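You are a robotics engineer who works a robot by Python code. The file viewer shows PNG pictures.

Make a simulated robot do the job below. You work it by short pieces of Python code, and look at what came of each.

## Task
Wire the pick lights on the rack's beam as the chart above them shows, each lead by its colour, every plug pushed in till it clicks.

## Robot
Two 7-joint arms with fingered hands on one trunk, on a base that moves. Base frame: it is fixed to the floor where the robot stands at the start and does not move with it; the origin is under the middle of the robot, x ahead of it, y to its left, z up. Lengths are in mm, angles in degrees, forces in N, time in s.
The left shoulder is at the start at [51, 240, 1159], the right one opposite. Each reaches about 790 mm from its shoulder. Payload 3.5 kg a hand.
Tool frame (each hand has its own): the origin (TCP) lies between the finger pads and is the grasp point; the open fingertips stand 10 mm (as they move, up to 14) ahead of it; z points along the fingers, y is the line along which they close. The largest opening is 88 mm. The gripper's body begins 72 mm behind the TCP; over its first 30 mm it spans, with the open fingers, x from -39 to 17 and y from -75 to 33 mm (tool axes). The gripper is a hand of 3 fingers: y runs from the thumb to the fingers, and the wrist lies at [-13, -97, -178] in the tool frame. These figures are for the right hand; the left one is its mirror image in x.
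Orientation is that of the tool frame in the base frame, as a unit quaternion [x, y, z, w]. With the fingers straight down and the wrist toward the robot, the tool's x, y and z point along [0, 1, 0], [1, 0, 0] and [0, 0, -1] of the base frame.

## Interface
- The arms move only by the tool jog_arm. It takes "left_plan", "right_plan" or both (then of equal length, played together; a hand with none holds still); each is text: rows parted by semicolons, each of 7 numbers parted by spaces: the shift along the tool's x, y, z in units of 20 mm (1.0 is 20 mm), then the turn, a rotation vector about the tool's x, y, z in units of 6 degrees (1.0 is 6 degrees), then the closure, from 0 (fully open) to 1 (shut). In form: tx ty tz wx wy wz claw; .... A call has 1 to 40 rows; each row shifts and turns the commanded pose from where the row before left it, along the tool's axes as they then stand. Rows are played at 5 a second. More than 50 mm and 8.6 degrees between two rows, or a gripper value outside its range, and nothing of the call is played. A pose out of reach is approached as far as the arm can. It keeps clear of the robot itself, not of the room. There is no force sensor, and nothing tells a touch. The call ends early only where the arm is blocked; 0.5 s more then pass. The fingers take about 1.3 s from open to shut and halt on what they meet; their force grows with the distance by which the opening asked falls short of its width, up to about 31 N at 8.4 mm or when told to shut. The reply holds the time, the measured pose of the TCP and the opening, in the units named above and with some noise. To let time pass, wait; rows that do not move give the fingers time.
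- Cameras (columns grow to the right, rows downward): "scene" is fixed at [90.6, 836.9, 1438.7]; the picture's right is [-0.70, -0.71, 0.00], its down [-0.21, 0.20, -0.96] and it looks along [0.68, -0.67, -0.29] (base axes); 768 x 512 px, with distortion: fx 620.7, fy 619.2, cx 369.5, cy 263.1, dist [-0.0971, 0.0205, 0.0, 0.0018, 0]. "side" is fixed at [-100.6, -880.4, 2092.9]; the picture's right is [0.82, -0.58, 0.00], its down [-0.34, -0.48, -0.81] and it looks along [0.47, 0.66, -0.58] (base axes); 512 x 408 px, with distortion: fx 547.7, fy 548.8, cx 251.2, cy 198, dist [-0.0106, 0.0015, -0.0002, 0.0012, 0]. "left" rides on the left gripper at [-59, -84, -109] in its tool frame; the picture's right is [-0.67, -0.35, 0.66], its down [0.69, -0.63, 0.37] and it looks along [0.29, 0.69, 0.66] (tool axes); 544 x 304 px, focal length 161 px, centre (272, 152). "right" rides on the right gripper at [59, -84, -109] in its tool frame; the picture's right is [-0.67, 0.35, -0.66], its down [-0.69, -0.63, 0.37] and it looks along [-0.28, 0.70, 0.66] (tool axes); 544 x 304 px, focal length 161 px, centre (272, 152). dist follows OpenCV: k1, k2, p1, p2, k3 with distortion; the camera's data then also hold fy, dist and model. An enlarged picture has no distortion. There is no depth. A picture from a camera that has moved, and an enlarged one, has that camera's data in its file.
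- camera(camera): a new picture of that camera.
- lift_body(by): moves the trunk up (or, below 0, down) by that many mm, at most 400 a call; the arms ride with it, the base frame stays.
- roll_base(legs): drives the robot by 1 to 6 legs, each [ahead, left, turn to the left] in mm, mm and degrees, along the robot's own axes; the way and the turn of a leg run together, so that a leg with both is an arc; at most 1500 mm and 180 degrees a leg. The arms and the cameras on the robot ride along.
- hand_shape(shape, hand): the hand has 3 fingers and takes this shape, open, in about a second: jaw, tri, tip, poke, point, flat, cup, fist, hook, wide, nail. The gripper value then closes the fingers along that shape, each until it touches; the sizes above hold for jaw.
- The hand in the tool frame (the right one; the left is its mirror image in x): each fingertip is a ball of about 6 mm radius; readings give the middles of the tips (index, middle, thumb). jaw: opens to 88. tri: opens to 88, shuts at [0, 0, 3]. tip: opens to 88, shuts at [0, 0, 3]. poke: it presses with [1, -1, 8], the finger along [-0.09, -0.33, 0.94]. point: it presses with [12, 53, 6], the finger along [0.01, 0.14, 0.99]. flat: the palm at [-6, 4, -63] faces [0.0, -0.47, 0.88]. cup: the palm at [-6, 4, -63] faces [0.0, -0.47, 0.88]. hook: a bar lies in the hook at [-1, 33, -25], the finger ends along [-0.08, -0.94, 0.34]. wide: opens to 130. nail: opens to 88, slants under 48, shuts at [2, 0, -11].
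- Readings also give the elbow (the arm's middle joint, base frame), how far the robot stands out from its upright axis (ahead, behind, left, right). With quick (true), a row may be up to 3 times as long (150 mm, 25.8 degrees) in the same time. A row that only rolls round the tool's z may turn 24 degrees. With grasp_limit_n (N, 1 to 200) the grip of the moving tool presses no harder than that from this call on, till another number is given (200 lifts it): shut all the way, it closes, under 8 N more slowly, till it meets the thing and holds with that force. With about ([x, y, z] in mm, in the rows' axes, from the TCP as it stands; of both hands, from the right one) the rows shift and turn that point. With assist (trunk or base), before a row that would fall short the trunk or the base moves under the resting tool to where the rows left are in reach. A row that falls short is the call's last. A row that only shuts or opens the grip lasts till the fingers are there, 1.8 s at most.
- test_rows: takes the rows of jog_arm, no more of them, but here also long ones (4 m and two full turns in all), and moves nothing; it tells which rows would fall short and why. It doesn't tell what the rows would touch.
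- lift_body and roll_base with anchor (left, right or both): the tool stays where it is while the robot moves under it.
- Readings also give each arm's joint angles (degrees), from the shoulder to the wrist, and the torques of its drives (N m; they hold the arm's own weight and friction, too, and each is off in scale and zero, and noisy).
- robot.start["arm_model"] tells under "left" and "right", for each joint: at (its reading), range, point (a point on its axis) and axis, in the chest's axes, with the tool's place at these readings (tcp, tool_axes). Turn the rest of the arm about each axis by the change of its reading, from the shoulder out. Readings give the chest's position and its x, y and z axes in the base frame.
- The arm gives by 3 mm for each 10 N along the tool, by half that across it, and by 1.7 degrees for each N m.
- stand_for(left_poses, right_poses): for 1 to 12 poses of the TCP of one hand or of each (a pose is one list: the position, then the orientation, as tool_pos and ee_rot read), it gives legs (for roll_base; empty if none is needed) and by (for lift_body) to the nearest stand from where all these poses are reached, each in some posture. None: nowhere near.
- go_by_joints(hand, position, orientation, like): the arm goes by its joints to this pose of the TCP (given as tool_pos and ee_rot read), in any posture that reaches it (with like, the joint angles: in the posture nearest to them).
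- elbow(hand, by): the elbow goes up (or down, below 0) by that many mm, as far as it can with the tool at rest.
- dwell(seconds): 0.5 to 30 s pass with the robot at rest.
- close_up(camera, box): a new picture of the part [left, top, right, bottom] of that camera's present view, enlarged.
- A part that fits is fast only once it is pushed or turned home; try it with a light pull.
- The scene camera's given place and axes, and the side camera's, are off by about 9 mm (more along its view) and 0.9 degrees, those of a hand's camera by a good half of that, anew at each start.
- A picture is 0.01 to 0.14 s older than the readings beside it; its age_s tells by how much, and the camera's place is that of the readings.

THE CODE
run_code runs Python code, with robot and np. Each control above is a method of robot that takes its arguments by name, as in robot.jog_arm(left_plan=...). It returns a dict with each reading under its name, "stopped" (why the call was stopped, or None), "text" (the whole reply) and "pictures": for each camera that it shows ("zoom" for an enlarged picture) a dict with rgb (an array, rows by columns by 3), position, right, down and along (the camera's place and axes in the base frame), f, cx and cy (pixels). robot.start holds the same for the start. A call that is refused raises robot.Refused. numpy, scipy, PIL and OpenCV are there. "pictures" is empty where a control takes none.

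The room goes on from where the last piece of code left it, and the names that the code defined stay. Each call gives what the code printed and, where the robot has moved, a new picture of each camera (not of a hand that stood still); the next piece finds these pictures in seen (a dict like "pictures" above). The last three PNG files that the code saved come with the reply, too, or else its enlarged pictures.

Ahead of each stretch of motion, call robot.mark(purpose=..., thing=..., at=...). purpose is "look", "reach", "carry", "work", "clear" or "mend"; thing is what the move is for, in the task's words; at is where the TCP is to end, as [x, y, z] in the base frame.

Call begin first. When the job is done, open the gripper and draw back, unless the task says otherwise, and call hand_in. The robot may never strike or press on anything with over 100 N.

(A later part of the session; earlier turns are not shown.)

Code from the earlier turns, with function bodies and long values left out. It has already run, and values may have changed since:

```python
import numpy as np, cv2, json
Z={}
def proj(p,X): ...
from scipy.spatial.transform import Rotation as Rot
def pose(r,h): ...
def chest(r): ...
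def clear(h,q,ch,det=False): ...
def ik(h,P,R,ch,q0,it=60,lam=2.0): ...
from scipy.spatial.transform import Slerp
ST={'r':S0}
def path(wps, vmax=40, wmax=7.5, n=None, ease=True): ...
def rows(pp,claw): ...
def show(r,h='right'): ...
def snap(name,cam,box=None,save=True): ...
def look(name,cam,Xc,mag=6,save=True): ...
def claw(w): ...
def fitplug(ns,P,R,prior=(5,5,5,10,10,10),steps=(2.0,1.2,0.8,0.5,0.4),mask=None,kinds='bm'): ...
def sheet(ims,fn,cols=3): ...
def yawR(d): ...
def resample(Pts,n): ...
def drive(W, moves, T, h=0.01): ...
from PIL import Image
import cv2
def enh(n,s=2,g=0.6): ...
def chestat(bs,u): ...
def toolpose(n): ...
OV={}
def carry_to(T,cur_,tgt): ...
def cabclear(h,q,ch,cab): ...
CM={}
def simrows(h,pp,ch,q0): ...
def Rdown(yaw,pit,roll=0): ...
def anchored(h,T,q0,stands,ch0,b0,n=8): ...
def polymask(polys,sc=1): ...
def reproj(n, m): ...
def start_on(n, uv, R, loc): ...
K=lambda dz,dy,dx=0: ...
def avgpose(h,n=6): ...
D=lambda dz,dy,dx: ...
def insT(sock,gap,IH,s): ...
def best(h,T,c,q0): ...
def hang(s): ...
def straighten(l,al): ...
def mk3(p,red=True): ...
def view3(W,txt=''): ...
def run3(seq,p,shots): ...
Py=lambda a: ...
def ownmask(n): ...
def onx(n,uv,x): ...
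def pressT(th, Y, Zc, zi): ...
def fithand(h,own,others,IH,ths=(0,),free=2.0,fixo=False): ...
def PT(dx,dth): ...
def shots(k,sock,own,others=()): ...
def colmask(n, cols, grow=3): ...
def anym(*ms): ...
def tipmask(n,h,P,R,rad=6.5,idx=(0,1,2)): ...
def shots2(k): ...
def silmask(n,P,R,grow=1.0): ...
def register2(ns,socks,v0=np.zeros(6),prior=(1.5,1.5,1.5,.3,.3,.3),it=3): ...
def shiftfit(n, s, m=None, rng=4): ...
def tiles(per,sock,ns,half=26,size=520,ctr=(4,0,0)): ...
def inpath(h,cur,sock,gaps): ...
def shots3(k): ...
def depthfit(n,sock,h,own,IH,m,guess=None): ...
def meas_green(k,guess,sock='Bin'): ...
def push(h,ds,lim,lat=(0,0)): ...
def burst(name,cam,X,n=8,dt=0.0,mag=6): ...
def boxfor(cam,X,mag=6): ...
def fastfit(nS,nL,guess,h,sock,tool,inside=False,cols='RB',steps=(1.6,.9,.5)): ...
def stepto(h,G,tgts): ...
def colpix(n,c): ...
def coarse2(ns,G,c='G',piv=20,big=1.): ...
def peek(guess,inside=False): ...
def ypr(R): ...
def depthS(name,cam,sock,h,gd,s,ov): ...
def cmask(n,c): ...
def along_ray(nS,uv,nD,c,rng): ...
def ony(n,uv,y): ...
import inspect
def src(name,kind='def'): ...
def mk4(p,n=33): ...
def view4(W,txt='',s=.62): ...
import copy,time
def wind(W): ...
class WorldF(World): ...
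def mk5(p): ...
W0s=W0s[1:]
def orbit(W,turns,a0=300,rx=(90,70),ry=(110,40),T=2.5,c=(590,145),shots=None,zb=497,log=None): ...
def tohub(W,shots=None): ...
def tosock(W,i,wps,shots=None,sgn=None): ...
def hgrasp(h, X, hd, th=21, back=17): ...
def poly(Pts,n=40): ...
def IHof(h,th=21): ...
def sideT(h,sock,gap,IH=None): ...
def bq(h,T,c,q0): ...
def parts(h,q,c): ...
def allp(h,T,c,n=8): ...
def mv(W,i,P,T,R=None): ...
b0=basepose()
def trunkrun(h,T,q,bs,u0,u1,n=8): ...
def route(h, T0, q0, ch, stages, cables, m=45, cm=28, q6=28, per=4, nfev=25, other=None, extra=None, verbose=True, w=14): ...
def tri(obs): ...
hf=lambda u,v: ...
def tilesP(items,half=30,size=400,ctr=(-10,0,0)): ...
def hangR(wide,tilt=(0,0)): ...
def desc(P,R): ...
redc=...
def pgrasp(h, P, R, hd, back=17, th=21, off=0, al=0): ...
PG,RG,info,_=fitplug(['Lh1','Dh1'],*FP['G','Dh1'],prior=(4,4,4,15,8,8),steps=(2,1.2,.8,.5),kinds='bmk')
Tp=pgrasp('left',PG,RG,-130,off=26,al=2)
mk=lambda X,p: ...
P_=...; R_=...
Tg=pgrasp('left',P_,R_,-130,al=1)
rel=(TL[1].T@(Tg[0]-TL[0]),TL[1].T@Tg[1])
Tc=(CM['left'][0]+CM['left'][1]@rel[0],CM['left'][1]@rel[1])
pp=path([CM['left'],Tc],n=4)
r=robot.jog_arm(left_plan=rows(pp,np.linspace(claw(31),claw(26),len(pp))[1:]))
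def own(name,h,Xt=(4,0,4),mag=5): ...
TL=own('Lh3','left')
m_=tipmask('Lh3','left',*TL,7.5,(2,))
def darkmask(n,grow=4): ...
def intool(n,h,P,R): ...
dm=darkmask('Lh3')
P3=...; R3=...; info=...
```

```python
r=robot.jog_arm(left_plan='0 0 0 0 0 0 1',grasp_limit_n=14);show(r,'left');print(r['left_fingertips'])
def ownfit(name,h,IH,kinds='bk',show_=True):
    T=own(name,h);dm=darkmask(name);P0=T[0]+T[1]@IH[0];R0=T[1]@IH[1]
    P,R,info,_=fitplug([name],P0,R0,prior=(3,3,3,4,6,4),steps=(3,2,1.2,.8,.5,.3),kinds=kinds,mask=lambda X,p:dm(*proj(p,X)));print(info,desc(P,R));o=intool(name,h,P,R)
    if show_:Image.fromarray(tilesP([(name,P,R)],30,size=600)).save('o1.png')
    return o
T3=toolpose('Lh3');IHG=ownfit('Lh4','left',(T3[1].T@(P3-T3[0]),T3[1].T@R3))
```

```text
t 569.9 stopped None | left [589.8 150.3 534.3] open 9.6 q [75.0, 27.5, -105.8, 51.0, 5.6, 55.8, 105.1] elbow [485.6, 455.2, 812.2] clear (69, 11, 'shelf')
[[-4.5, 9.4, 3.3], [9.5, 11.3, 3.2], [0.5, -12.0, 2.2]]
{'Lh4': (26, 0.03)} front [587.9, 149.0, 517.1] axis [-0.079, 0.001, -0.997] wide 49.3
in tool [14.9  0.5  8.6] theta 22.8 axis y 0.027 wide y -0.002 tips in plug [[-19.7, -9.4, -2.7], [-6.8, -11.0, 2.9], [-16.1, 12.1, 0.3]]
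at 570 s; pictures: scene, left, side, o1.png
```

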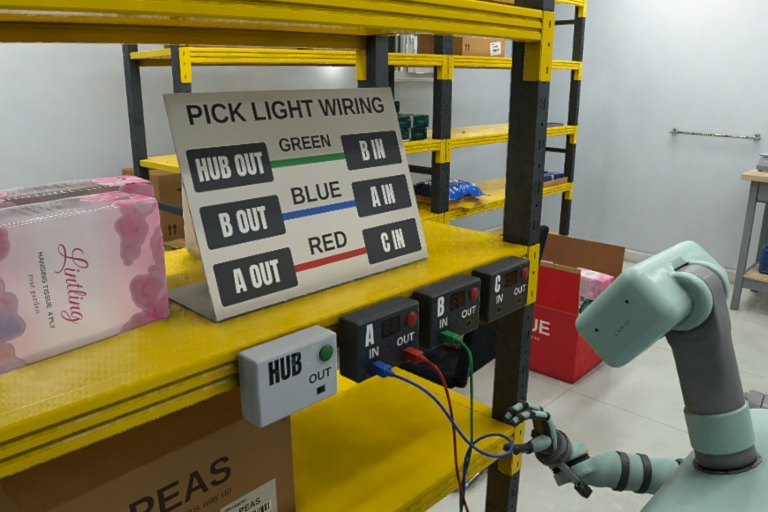

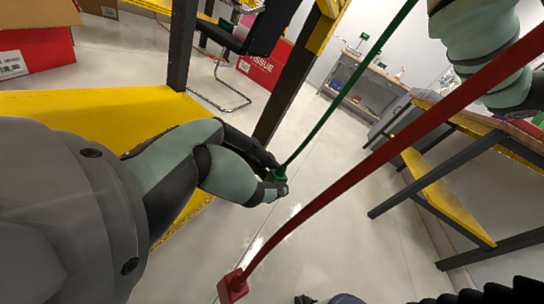

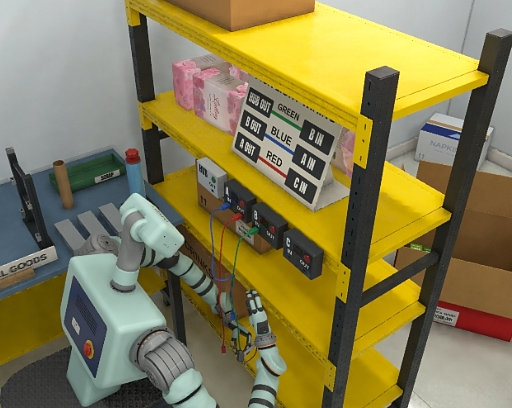

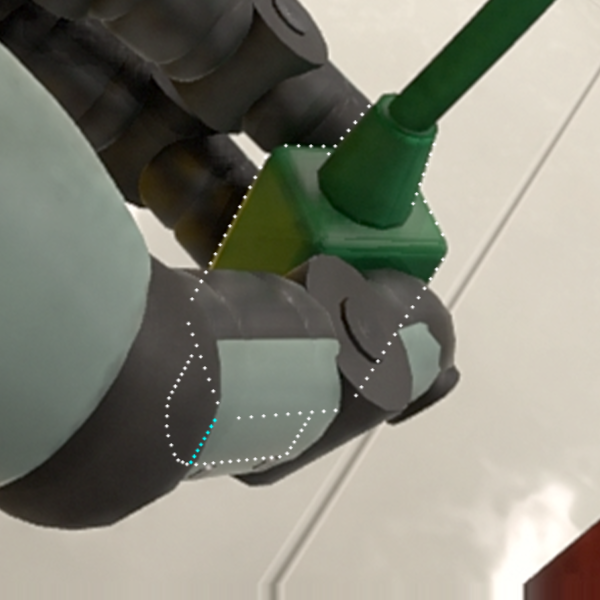

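```python
cl=chest(r);qL=np.array(r['left_joint angles'],float);TH=sideT('left','hub',20,IHG);print(TH)
sl=Slerp([0,1],Rot.from_matrix([CM['left'][1],TH[1]]))
st=[('w',(np.array([616,200,550.]),sl(.05).as_matrix()),.02,.02),('w',(np.array([610,245,610.]),sl(.15).as_matrix()),.01,.01),('w',(np.array([572,280,720.]),sl(.3).as_matrix()),.04,.01)]
Wl,out=route('left',CM['left'],qL,cl,st,[redc],m=42,cm=25)
def simcarry(W,i,pp,IH,dt=.2):
    # the held plug follows the tool poses, from where the model has it
    p0,R0=W.L[i].plug(1);R0=R0.copy();Rs=pp[0][1]@IH[1];K=min([np.eye(3),np.diag([1,-1,-1.])],key=lambda K:Rot.from_matrix(Rs@K@R0.T).magnitude());F=[]
    for P,R in pp:
        Rp=R@IH[1];drive(W,{(i,1):(P+R@IH[0]+Rp[:,0]*(13.5-13.5),Rp@K)},dt);F.append(np.linalg.norm(W.F[(i,1)]))
    return np.round(F,2)
def b1info(W):
    pb,Rb_=W.L[1].plug(1);X=pb*1e3-Rb_[:,0]*15;o=[(pb*1e3).round().tolist(),round(np.degrees(np.arctan2(Rb_[1,2],Rb_[0,2])))]
    for i in (0,2):Ng=resample(W.L[i].N*1e3,200)[0];o.append((Ng[np.linalg.norm(Ng-X,axis=1).argmin()]-X).round().tolist())
    return o
ppo=path([CM['left']]+Wl,vmax=18,wmax=4);print(len(ppo))
t0=time.time();ims=[];Wa=[]
for W_ in W0s:
    W=copy.deepcopy(W_);F=simcarry(W,0,ppo,IHG);drive(W,{},.5);print(F.max(),b1info(W));ims.append(view4(W));Wa.append(W)
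sheet(ims,'o1.png',3);print(time.time()-t0)
```

```text
(array([ 599.16,  385.59, 1066.12]), array([[ 0.92,  0.03,  0.39],
       [ 0.39, -0.  , -0.92],
       [-0.02,  1.  , -0.01]]))
   [75, 33, -105, 56, 8, 51, 106] [607, 174, 543] z [-0.58, -0.73, -0.37] el [489, 481, 825] (59, 12, 'shelf') [29]
   [76, 38, -104, 61, 11, 46, 108] [623, 201, 550] z [-0.52, -0.76, -0.39] el [489, 507, 839] (47, 12, 'shelf') [26]
   [77, 42, -106, 68, 14, 40, 114] [618, 215, 555] z [-0.51, -0.77, -0.38] el [490, 524, 854] (43, 12, 'shelf') [21]
   [79, 46, -108, 73, 17, 35, 120] [614, 230, 560] z [-0.5, -0.79, -0.37] el [490, 538, 871] (41, 12, 'shelf') [21]
   [77, 63, -95, 97, 10, 27, 93] [591, 251, 642] z [-0.39, -0.69, -0.62] el [455, 609, 911] (36, 7, 'bench') [30]
   [73, 77, -83, 113, 0, 29, 70] [568, 273, 724] z [-0.14, -0.63, -0.76] el [412, 655, 950] (40, 5, 'film') [37]
28
0.26 [[449.0, 220.0, 621.0], 73, [23.0, -9.0, 72.0], [87.0, 64.0, 2.0]]
0.27 [[461.0, 163.0, 589.0], 30, [23.0, 20.0, 100.0], [51.0, 106.0, 1.0]]
0.34 [[410.0, 231.0, 596.0], 29, [39.0, 2.0, 108.0], [138.0, 58.0, 4.0]]
38.24503207206726
at 570 s; pictures: o1.png
```

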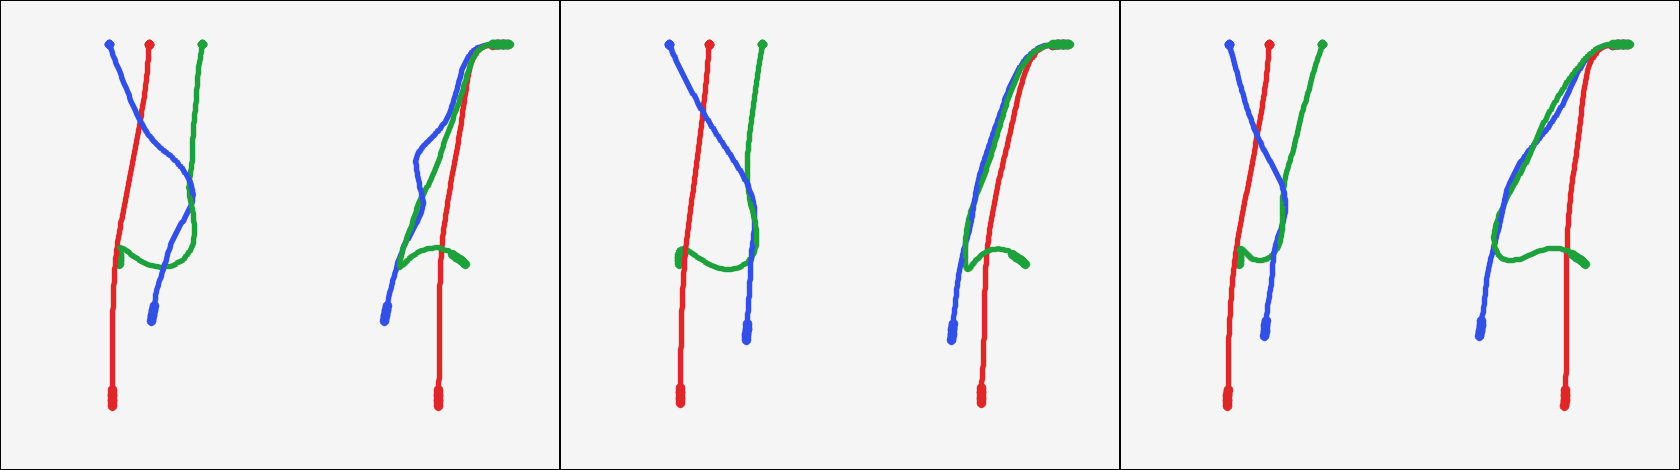

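```python
def upright(w,out):
    return np.concatenate([(T[1]@IHG[1][:,0])[:2]*6 for T in w if T is not None])
T0=CM['left'];Ry=lambda d:yawR(d)@T0[1]
st=[('w',(np.array([618,198,548.]),Ry(10)),.02,.02),('w',(np.array([608,240,570.]),Ry(18)),.01,.01),('w',(np.array([595,265,600.]),Ry(25)),.03,.01),('t',b0,87,240)]
Wl,out=route('left',T0,qL,cl,st,[redc],m=42,cm=25,extra=upright)
ppo=path([T0]+Wl[:3],vmax=16,wmax=4);ppu=path([Wl[2],(Wl[2][0]+[0,0,155],Wl[2][1])],n=8)
t0=time.time();ims=[];Wa=[]
for W_ in W0s:
    W=copy.deepcopy(W_);F=simcarry(W,0,ppo,IHG);drive(W,{},.3);print(F.max(),b1info(W),end=' -> ');simcarry(W,0,ppu,IHG);drive(W,{},.5);print(b1info(W));ims.append(view4(W));Wa.append(W)
sheet(ims,'o1.png',3);print(time.time()-t0)
```

```text
[75, 31, -105, 52, 6, 56, 104] [607, 175, 543] z [-0.6, -0.71, -0.37] el [489, 474, 821] (57, 11, 'shelf') [28]
   [75, 35, -104, 54, 6, 56, 102] [624, 202, 551] z [-0.56, -0.73, -0.39] el [489, 493, 831] (43, 12, 'drinks') [27]
   [76, 38, -105, 58, 6, 54, 104] [616, 220, 549] z [-0.57, -0.72, -0.41] el [488, 508, 839] (42, 12, 'drinks') [21]
   [76, 41, -107, 61, 6, 52, 105] [609, 237, 546] z [-0.57, -0.7, -0.42] el [487, 521, 847] (45, 12, 'drinks') [25]
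   [78, 48, -107, 74, 9, 44, 107] [594, 248, 568] z [-0.57, -0.7, -0.43] el [484, 551, 872] (40, 5, 'bench') [28]
   [80, 55, -108, 84, 11, 38, 108] [579, 258, 589] z [-0.56, -0.7, -0.45] el [478, 575, 896] (41, 7, 'bench') [25]
   [76, 46, -111, 72, 9, 46, 110] [579, 258, 682] z [-0.56, -0.7, -0.45] el [453, 548, 988] (42, 19, 'shelf') [30]
   [71, 39, -113, 59, 7, 54, 112] [579, 258, 763] z [-0.56, -0.7, -0.45] el [429, 521, 1064] (48, 19, 'shelf') [39]
0.26 [[606.0, 93.0, 680.0], 104, [-11.0, 27.0, 25.0], [-28.0, 127.0, 3.0]] -> [[596.0, 57.0, 686.0], 100, [-15.0, 29.0, 54.0], [-33.0, 168.0, 3.0]]
0.27 [[514.0, 165.0, 578.0], 27, [37.0, 31.0, 78.0], [50.0, 63.0, 2.0]] -> [[480.0, 149.0, 591.0], 21, [22.0, 5.0, 125.0], [84.0, 84.0, 2.0]]
0.34 [[497.0, 217.0, 574.0], 33, [81.0, 42.0, -4.0], [62.0, 29.0, 1.0]] -> [[444.0, 214.0, 594.0], 24, [25.0, -12.0, 134.0], [119.0, 41.0, 4.0]]
35.08023953437805
at 570 s; pictures: o1.png
```

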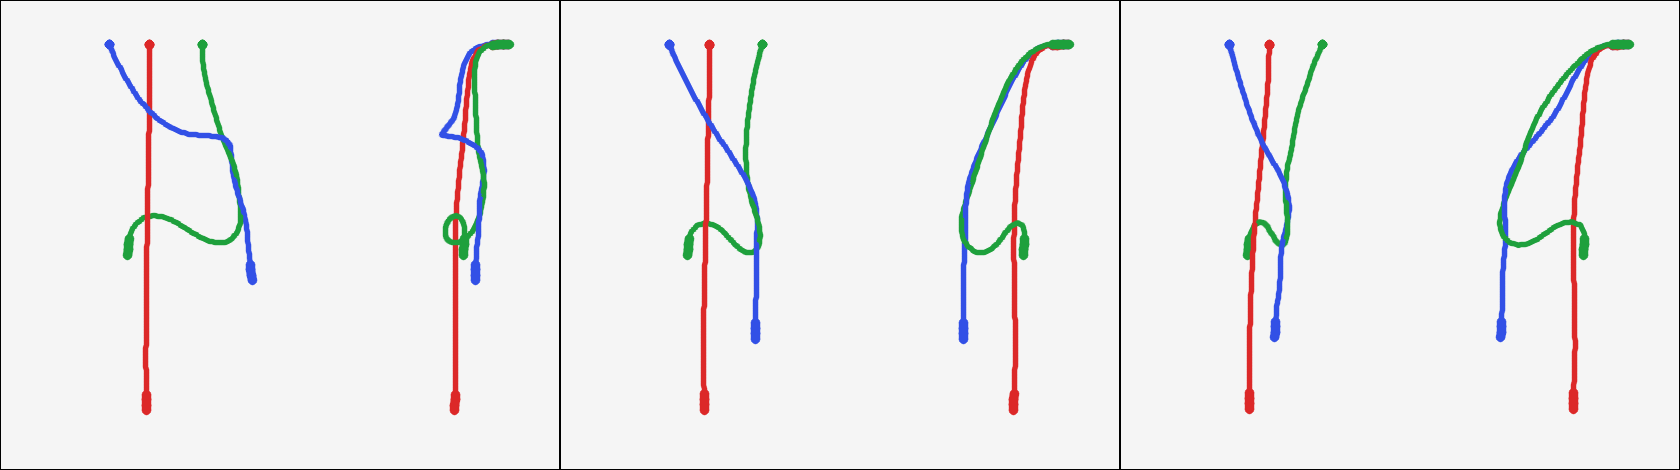

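```python
Qs=simrows('left',ppo[1:],cl,qL);print(len(ppo)-1,min(clear('left',q,cl) for q in Qs),min(cabclear('left',q,cl,redc) for q in Qs))
pl=dict(left_plan=rows(ppo,1));t=robot.test_rows(**pl)['text']
if 'fall short' not in t and min(clear('left',q,cl) for q in Qs)>29:
    robot.mark(purpose='carry',thing='free plug of the green lead',at=ppo[-1][0].round().tolist())
    r=robot.jog_arm(**pl);show(r,'left');CM['left']=ppo[-1];print(r['left_fingertips'])
    look('Dh5','side',[560,180,740],3,save=False);OV['Dh5']=OV['Da5'];Image.fromarray(enh('Dh5',2,.8)).save('o2.png')
```

```text
12 38.038830903012595 22.714264616618365
t 572.8 stopped None | left [577.2 261.1 589. ] open 9.2 q [79.9, 56.0, -107.1, 85.3, 9.8, 37.2, 108.7] elbow [473.3, 584.0, 900.5] clear (36, 7, 'bench')
[[-6.5, 9.5, 3.1], [8.9, 10.8, 2.5], [-0.7, -11.4, 2.5]]
at 573 s; pictures: scene, left, side, o2.png
```

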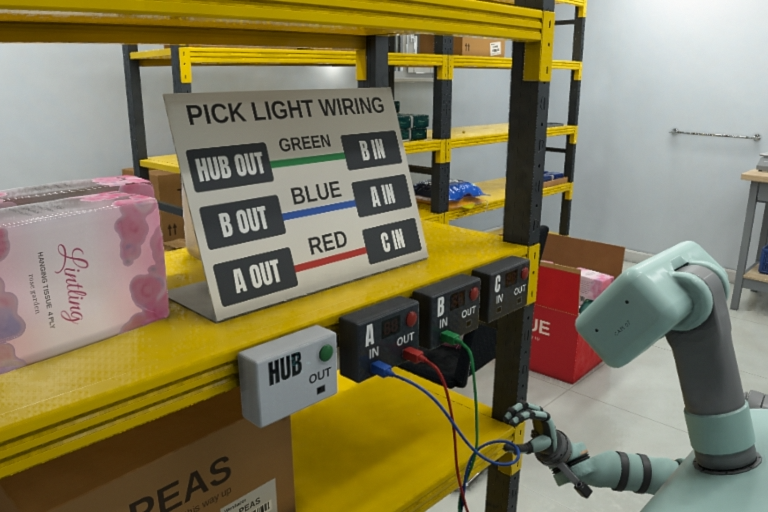

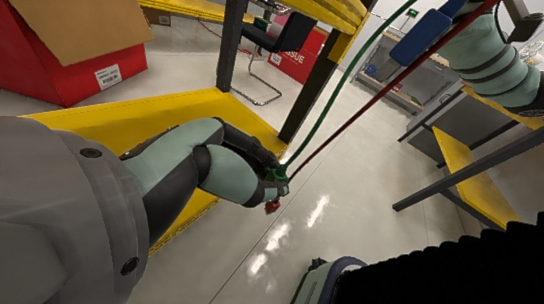

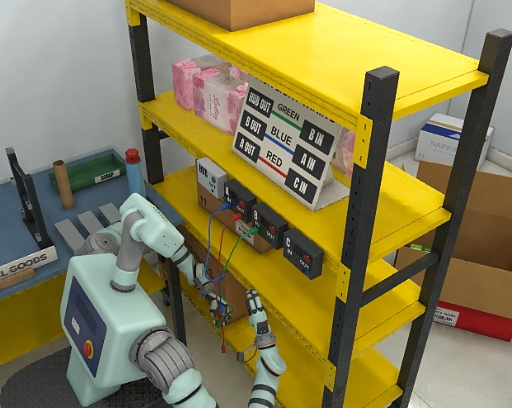

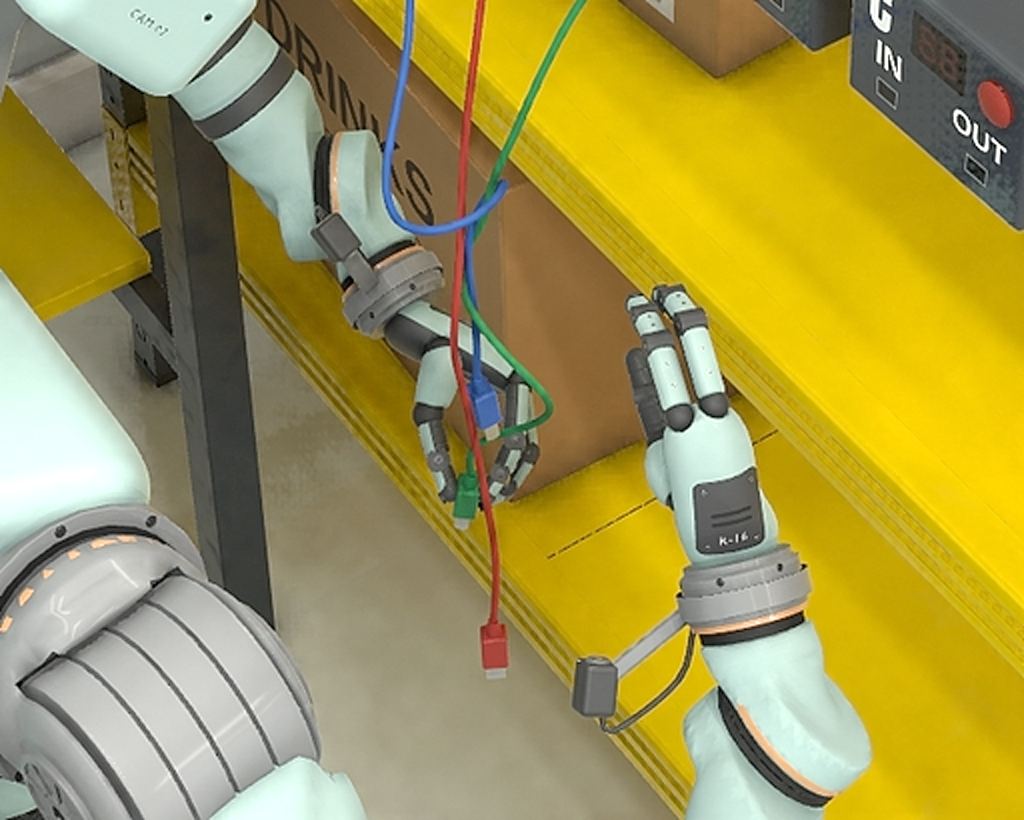

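```python
snap('Lh6','left',[340,0,476,76],save=False);snap('Lh6f','left',save=False);snap('Rh6f','right',save=False);look('Dh6','side',[570,200,740],6,save=False);OV['Dh6']=OV['Da5']
Image.fromarray(enh('Lh6',2,.7)).save('o1.png');Image.fromarray(enh('Dh6',2,.8)).save('o2.png');Image.fromarray(enh('Rh6f',2,.7)).save('o3.png')
```

```text
at 573 s; pictures: o1.png, o2.png, o3.png
```

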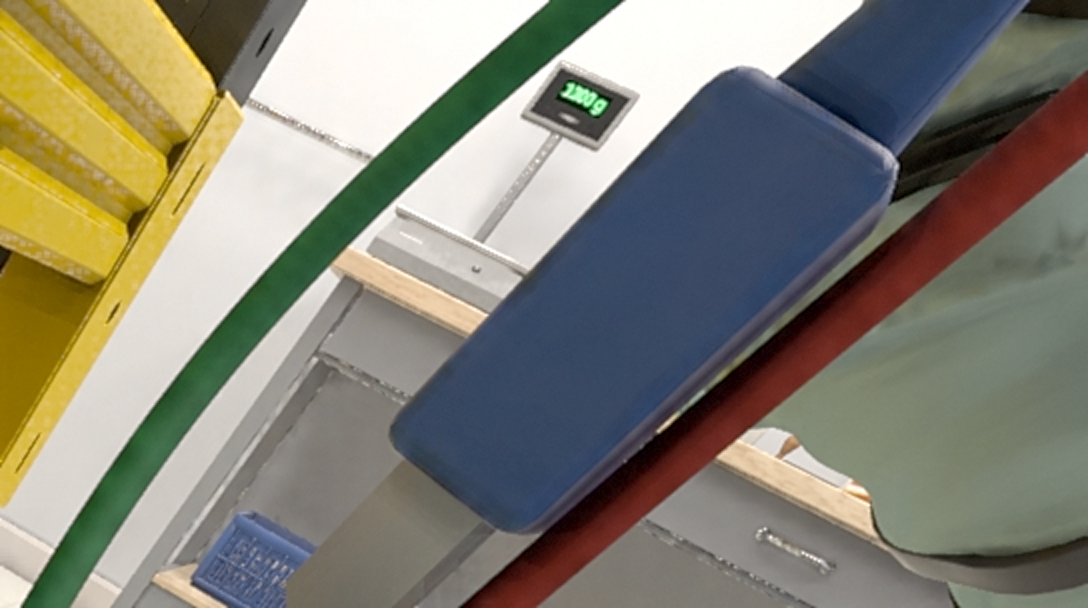

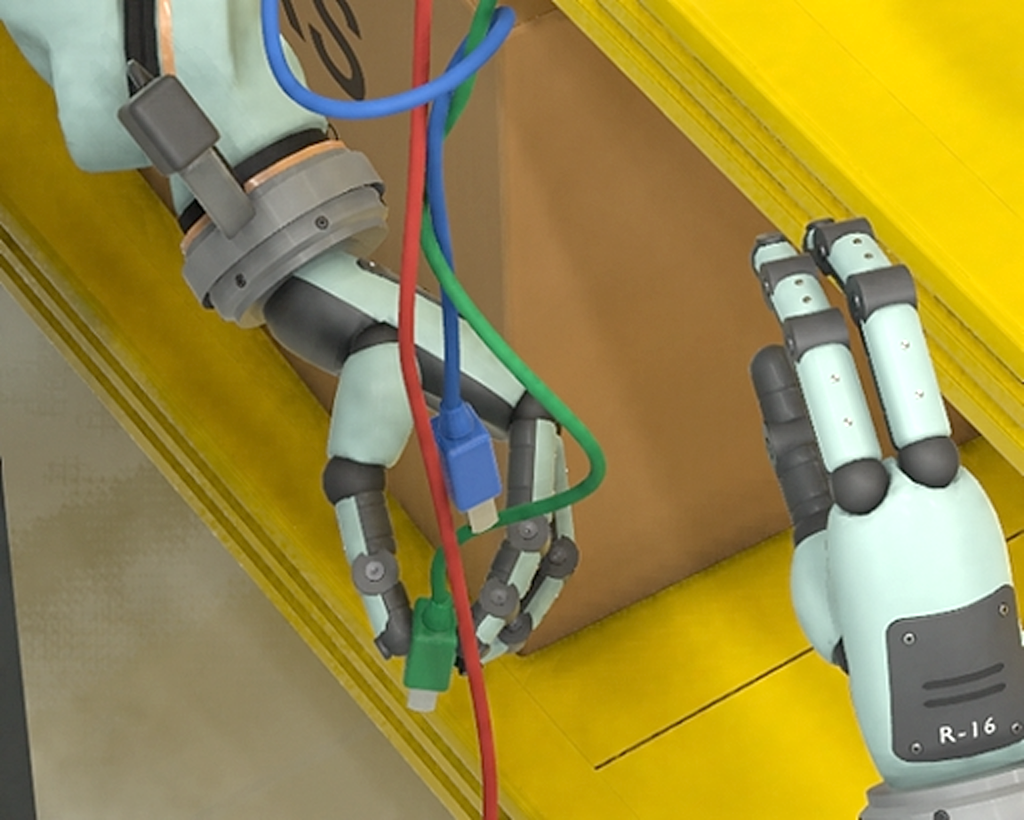

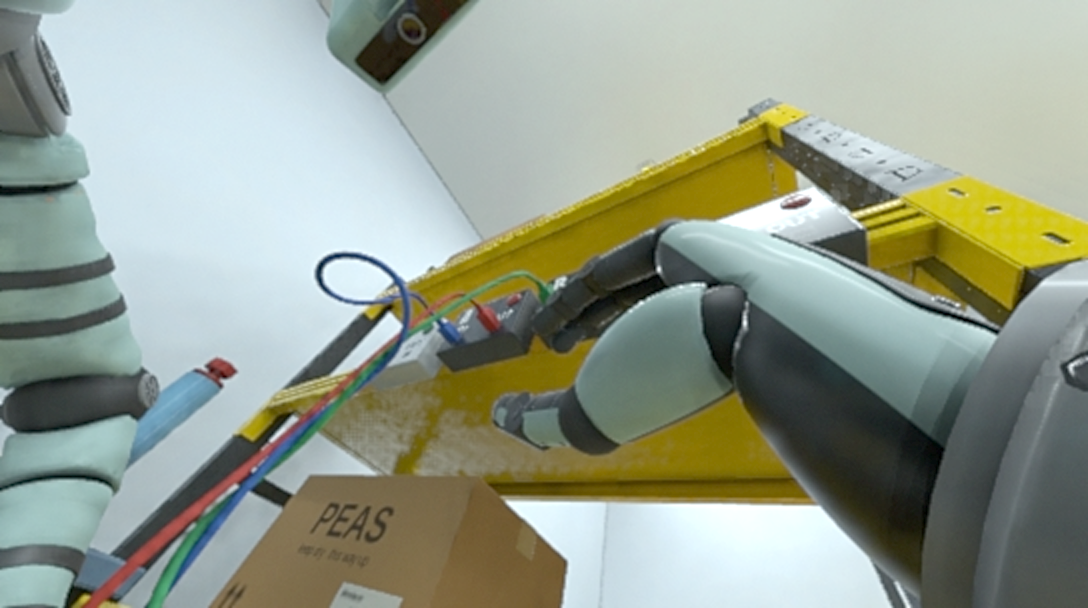

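```python
OV['Dh6']=OV['Da5']
X,e=tri([('Lh6',hf(840,125)),('Dh6',hf(459,432))]);print('B1 back',X,e)
X2,e=tri([('Lh6',hf(460,480)),('Dh6',hf(478,500))]);print('B1 front',X2,e)
def trace(nS,pts,nD,c,rng=(1500,2100)):
    for u in pts:print('  ',u,along_ray(nS,np.array(hf(*u)),nD,c,rng))
print('green');trace('Dh6',[(470,75),(432,250),(480,330),(545,400),(597,460),(560,500),(470,535),(440,570)],'Lh6f','G')
print('green, right cam');trace('Dh6',[(485,10),(462,100),(432,250),(480,330)],'Rh6f','G')
print('red');trace('Dh6',[(422,30),(412,250),(408,340),(432,470),(470,640),(490,800)],'Lh6f','R');trace('Dh6',[(422,30),(412,250)],'Rh6f','R')
print('blue');trace('Dh6',[(510,20),(440,100),(436,180),(450,300)],'Rh6f','B')
```

```text
B1 back [558.46 209.02 731.76] [0.3, 0.3]
B1 front [562.37 205.82 705.56] [1.0, 1.0]
green
   (470, 75) []
   (432, 250) [[607.0, 300.0, 698.0]]
   (480, 330) []
   (545, 400) []
   (597, 460) [[586.0, 181.0, 728.0]]
   (560, 500) [[588.0, 205.0, 690.0], [634.0, 277.0, 596.0]]
   (470, 535) [[578.0, 239.0, 651.0]]
   (440, 570) [[577.0, 254.0, 624.0], [585.0, 268.0, 605.0]]
green, right cam
   (485, 10) [[550.0, 174.0, 922.0]]
   (462, 100) [[551.0, 189.0, 878.0], [568.0, 216.0, 847.0]]
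   (432, 250) [[543.0, 194.0, 823.0], [547.0, 201.0, 815.0], [548.0, 203.0, 813.0], [553.0, 210.0, 804.0]]
   (480, 330) []
red
   (422, 30) []
   (412, 250) []
   (408, 340) [[588.0, 285.0, 685.0]]
   (432, 470) [[552.0, 214.0, 716.0]]
   (470, 640) [[564.0, 218.0, 635.0]]
   (490, 800) []
   (422, 30) [[550.0, 205.0, 891.0]]
   (412, 250) [[537.0, 193.0, 828.0]]
blue
   (510, 20) []
   (440, 100) [[515.0, 140.0, 937.0], [520.0, 148.0, 928.0], [550.0, 197.0, 872.0]]
   (436, 180) [[505.0, 127.0, 926.0], [512.0, 139.0, 911.0], [547.0, 196.0, 845.0]]
   (450, 300) [[496.0, 107.0, 906.0], [503.0, 119.0, 892.0]]
at 573 s; pictures: none, as the robot has not moved
```

```python
qL=np.array(r['left_joint angles'],float)
print([clear('left',ik('left',CM['left'][0]+[0,0,d],CM['left'][1],chestat(b0,87+d),qL)[0],chestat(b0,87+d),True) for d in (0,40,80,120,153)])
robot.mark(purpose='carry',thing='free plug of the green lead',at=[578,259,744])
r=robot.lift_body(by=155);show(r,'left');show(r,'right');print(r['trunk travel left (down, up)'],chest(r)[0],r['left_fingertips'])
for h in CM:CM[h]=(CM[h][0]+[0,0,155],CM[h][1])
look('Dh7','side',[560,180,800],4,save=False);OV['Dh7']=OV['Da5'];Image.fromarray(enh('Dh7',2,.8)).save('o2.png')
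```

```text
[(40, 7, 'bench'), (42, 12, 'shelf'), (42, 12, 'shelf'), (42, 19, 'shelf'), (43, 19, 'shelf')]
t 575.3 stopped None | left [579.  261.  743.4] open 9.0 q [66.4, 38.8, -106.6, 56.8, -1.1, 53.9, 114.6] elbow [420.5, 524.2, 1048.4] clear (46, 19, 'shelf')
t 575.3 stopped None | right [ 567.3   62.2 1046.1] open 31.0 q [26.8, 41.0, -31.5, 95.8, -5.2, 65.4, 34.1] elbow [286.0, -244.8, 945.0] clear (70, 19, 'lights')
[-240.0, 214.0] [ 116.7  168.3 1163.2] [[-6.5, 9.5, 3.1], [9.3, 10.2, 3.3], [-1.4, -11.0, 1.9]]
at 575 s; pictures: scene, right, left, side, o2.png
```

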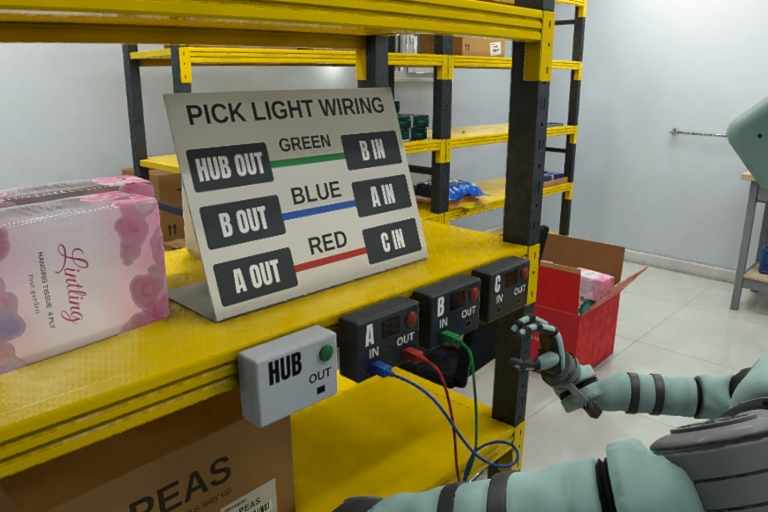

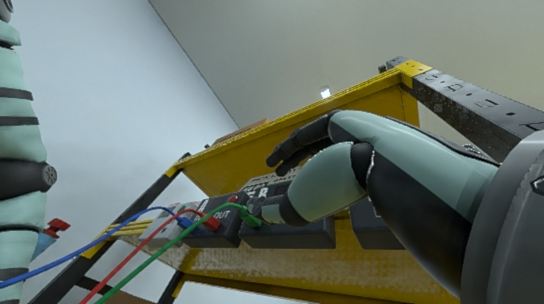

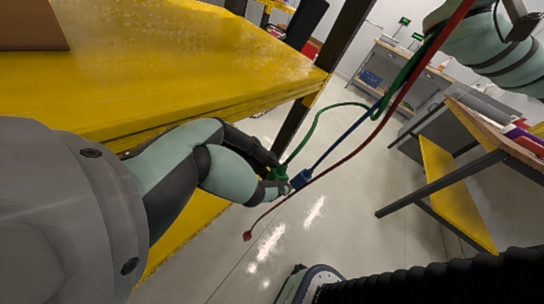

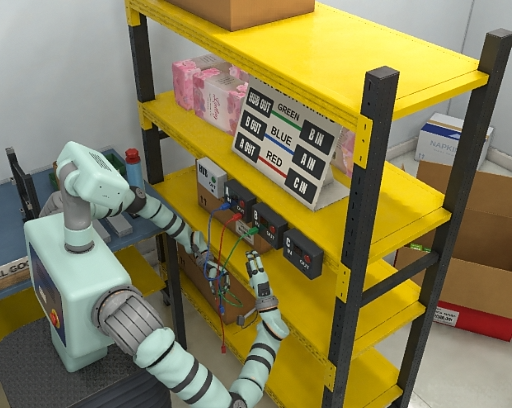

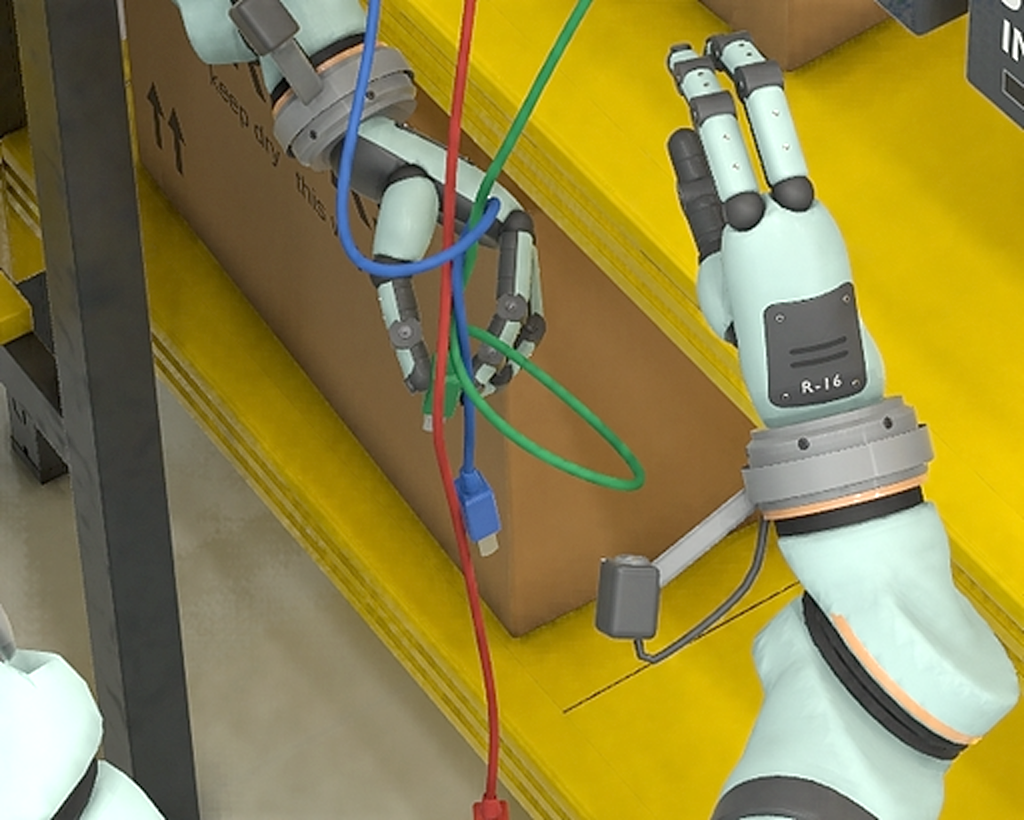

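```python
IHG2=ownfit('Lh8','left',IHG,show_=False);snap('Lh8f','left',save=False);snap('Lh8z','left',[240,70,421,220],save=False);look('Dh8','side',[560,200,760],6,save=False);OV['Dh8']=OV['Da5']
Image.fromarray(enh('Lh8z',2,.7)).save('o1.png');Image.fromarray(enh('Dh8',2,.8)).save('o2.png')
```

```text
{'Lh8': (25, 0.04)} front [576.3, 261.0, 726.5] axis [-0.093, 0.148, -0.985] wide 57.3
in tool [13.8  0.4  9.1] theta 23.1 axis y 0.010 wide y -0.031 tips in plug [[-20.9, -9.2, -2.7], [-6.3, -10.0, 3.3], [-16.9, 11.2, 1.0]]
at 575 s; pictures: o1.png, o2.png
```

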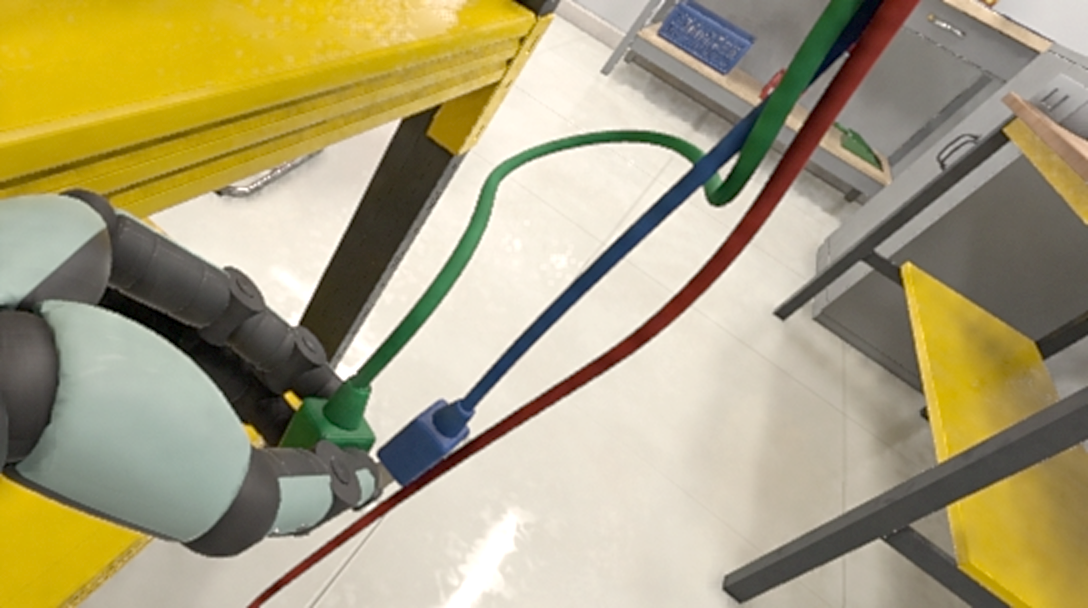

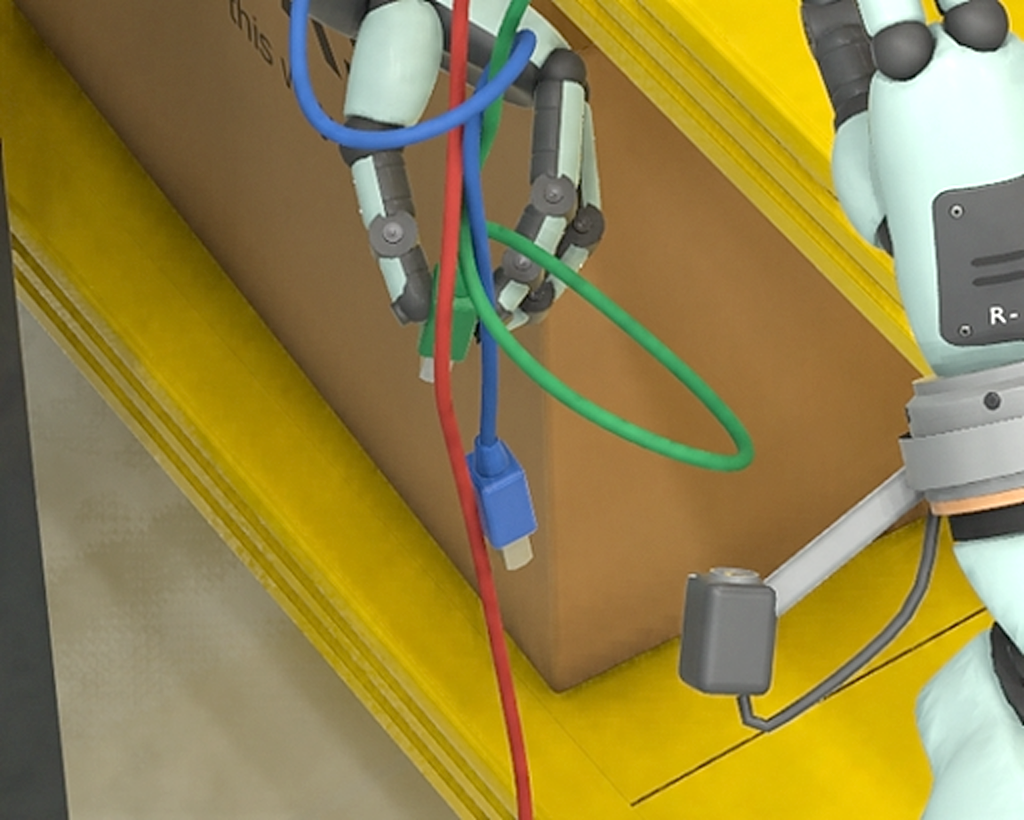

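```python
X,e=tri([('Lh8z',hf(465,407)),('Dh8',hf(488,440))]);print('B1 neck',X,e)
X2,e=tri([('Lh8z',hf(395,468)),('Dh8',hf(511,533))]);print('B1 front',X2,e)
print('green');trace('Dh8',[(470,270),(500,335),(560,392),(640,440),(710,460),(746,452),(700,385),(620,315),(540,255),(495,232)],'Lh8z','G')
print('red');trace('Dh8',[(452,200),(443,300),(443,390),(462,480),(480,560),(505,680)],'Lh8z','R')
print('blue');trace('Dh8',[(476,220),(488,320),(490,400)],'Lh8z','B')
R0=hangR(75);ax_=(X2-X)/np.linalg.norm(X2-X);R0=Rot.align_vectors([ax_],[R0[:,0]])[0].as_matrix()@R0
mr={n:colmask(n,'RG') for n in ('Lh8z','Dh8')};dm=darkmask('Lh8z')
PB_,RB_,info,_=fitplug(['Dh8'],X2,R0,prior=(3,3,3,20,8,8),steps=(3,2,1.2,.8,.5),kinds='bmk',mask=lambda X,p:mr['Dh8'](*proj(p,X)));print(info,desc(PB_,RB_))
Image.fromarray(tilesP([('Lh8z',PB_,RB_),('Dh8',PB_,RB_)],40,size=500)).save('o1.png')
```

```text
B1 neck [558.6  212.   740.18] [0.4, 0.4]
B1 front [563.16 210.63 700.87] [0.4, 0.4]
green
   (470, 270) [[548.0, 201.0, 821.0], [582.0, 258.0, 754.0]]
   (500, 335) [[545.0, 181.0, 815.0], [584.0, 246.0, 737.0]]
   (560, 392) [[545.0, 153.0, 818.0], [549.0, 159.0, 810.0], [586.0, 218.0, 737.0], [594.0, 231.0, 722.0]]
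   (640, 440) [[547.0, 118.0, 828.0], [558.0, 135.0, 807.0], [589.0, 182.0, 747.0]]
   (710, 460) [[550.0, 89.0, 844.0], [573.0, 124.0, 800.0], [594.0, 156.0, 759.0]]
   (746, 452) [[588.0, 129.0, 789.0], [599.0, 146.0, 767.0]]
   (700, 385) [[588.0, 152.0, 795.0], [593.0, 159.0, 786.0]]
   (620, 315) [[555.0, 138.0, 852.0], [579.0, 175.0, 807.0], [590.0, 193.0, 786.0]]
   (540, 255) [[553.0, 173.0, 847.0], [567.0, 196.0, 820.0], [583.0, 221.0, 789.0]]
   (495, 232) [[552.0, 193.0, 839.0], [559.0, 206.0, 825.0], [580.0, 239.0, 786.0]]
red
   (452, 200) [[546.0, 205.0, 845.0]]
   (443, 300) [[540.0, 201.0, 815.0]]
   (443, 390) [[541.0, 206.0, 775.0]]
   (462, 480) [[546.0, 206.0, 737.0], [551.0, 215.0, 726.0], [556.0, 223.0, 716.0], [557.0, 225.0, 714.0]]
   (480, 560) [[559.0, 220.0, 685.0]]
   (505, 680) [[563.0, 216.0, 636.0], [566.0, 221.0, 629.0]]
blue
   (476, 220) [[555.0, 207.0, 831.0]]
   (488, 320) [[557.0, 207.0, 792.0]]
   (490, 400) [[559.0, 211.0, 757.0], [565.0, 222.0, 743.0]]
{'Dh8': (73, 0.1)} front [563.5, 213.2, 702.8] axis [0.142, 0.007, -0.99] wide 82.9
at 575 s; pictures: o1.png
```

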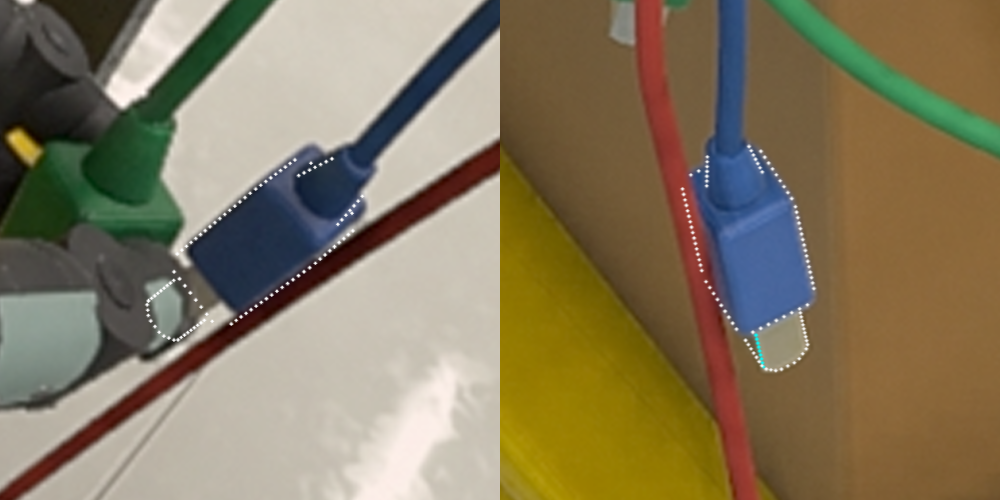

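```python
snap('Sh8f','scene',save=False);OV['Sh8f']=OV['Sg5'];look('Sh8','scene',[550,190,960],4,save=False);OV['Sh8']=OV['Sg5'];look('Dh8u','side',[560,200,960],6,save=False);OV['Dh8u']=OV['Da5']
Image.fromarray(enh('Sh8',1.3,.7)).save('o1.png');Image.fromarray(enh('Dh8u',2,.8)).save('o2.png')
```

```text
at 575 s; pictures: o1.png, o2.png
```

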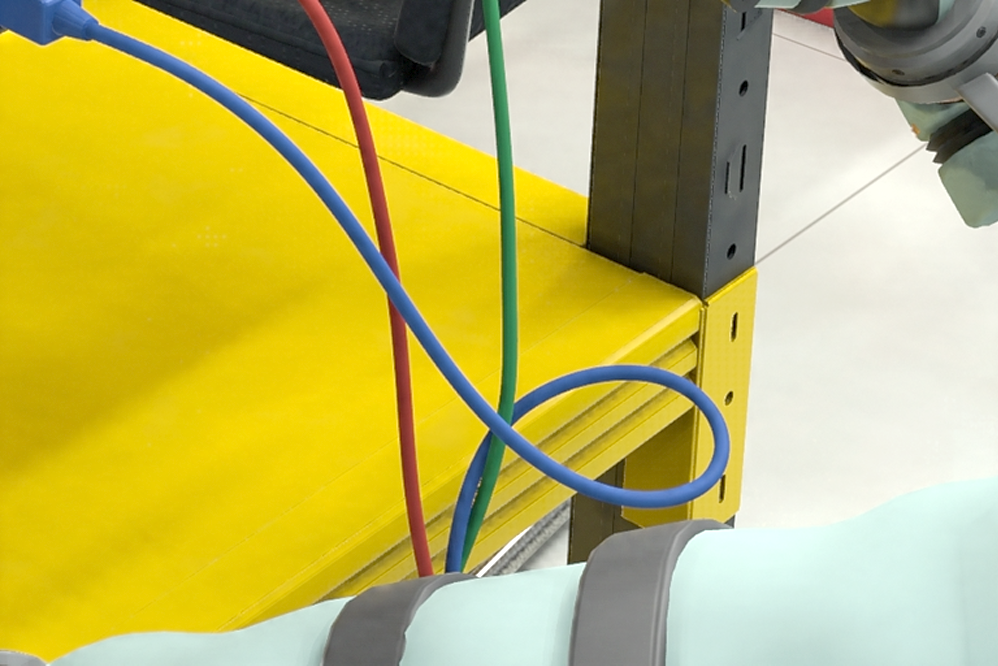

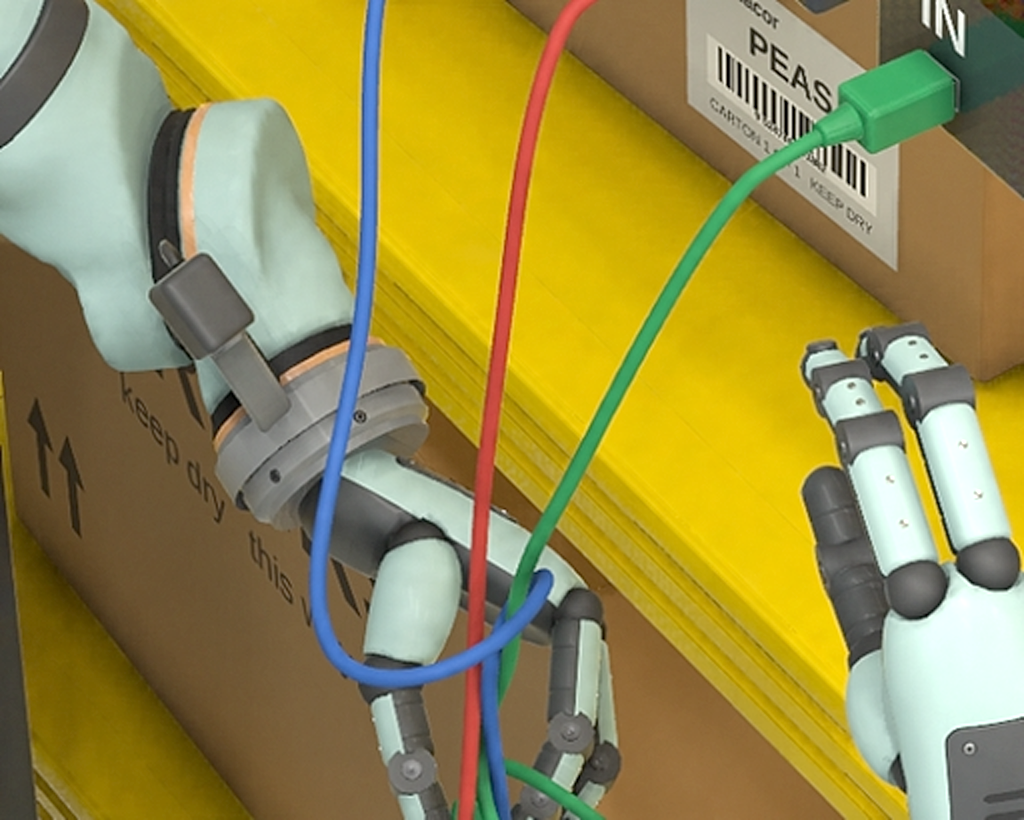

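```python
print('blue');trace('Dh8u',[(372,60),(366,280),(335,470),(318,600),(345,665),(400,677),(470,660),(520,625),(544,585)],'Sh8','B')
print('green');trace('Dh8u',[(760,175),(700,250),(620,385),(560,505),(520,590),(505,680)],'Sh8','G')
print('red');trace('Dh8u',[(545,70),(515,240),(490,450),(476,650)],'Sh8','R')
```

```text
blue
   (372, 60) [[560.0, 262.0, 1034.0]]
   (366, 280) [[540.0, 237.0, 986.0]]
   (335, 470) [[505.0, 196.0, 970.0], [516.0, 217.0, 948.0], [526.0, 234.0, 930.0]]
   (318, 600) [[485.0, 174.0, 952.0], [495.0, 192.0, 933.0]]
   (345, 665) [[490.0, 170.0, 930.0]]
   (400, 677) [[496.0, 154.0, 935.0], [506.0, 171.0, 917.0]]
   (470, 660) [[512.0, 147.0, 938.0], [527.0, 172.0, 910.0]]
   (520, 625) [[530.0, 151.0, 937.0], [544.0, 173.0, 912.0], [556.0, 193.0, 890.0]]
   (544, 585) [[548.0, 168.0, 928.0], [553.0, 176.0, 919.0], [557.0, 182.0, 912.0]]
green
   (760, 175) []
   (700, 250) [[586.0, 150.0, 1034.0]]
   (620, 385) [[568.0, 161.0, 991.0]]
   (560, 505) [[556.0, 172.0, 949.0]]
   (520, 590) [[551.0, 185.0, 912.0]]
   (505, 680) []
red
   (545, 70) [[586.0, 220.0, 1046.0]]
   (515, 240) [[572.0, 215.0, 1000.0]]
   (490, 450) [[498.0, 109.0, 1045.0], [561.0, 213.0, 934.0]]
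   (476, 650) []
at 575 s; pictures: none, as the robot has not moved
```

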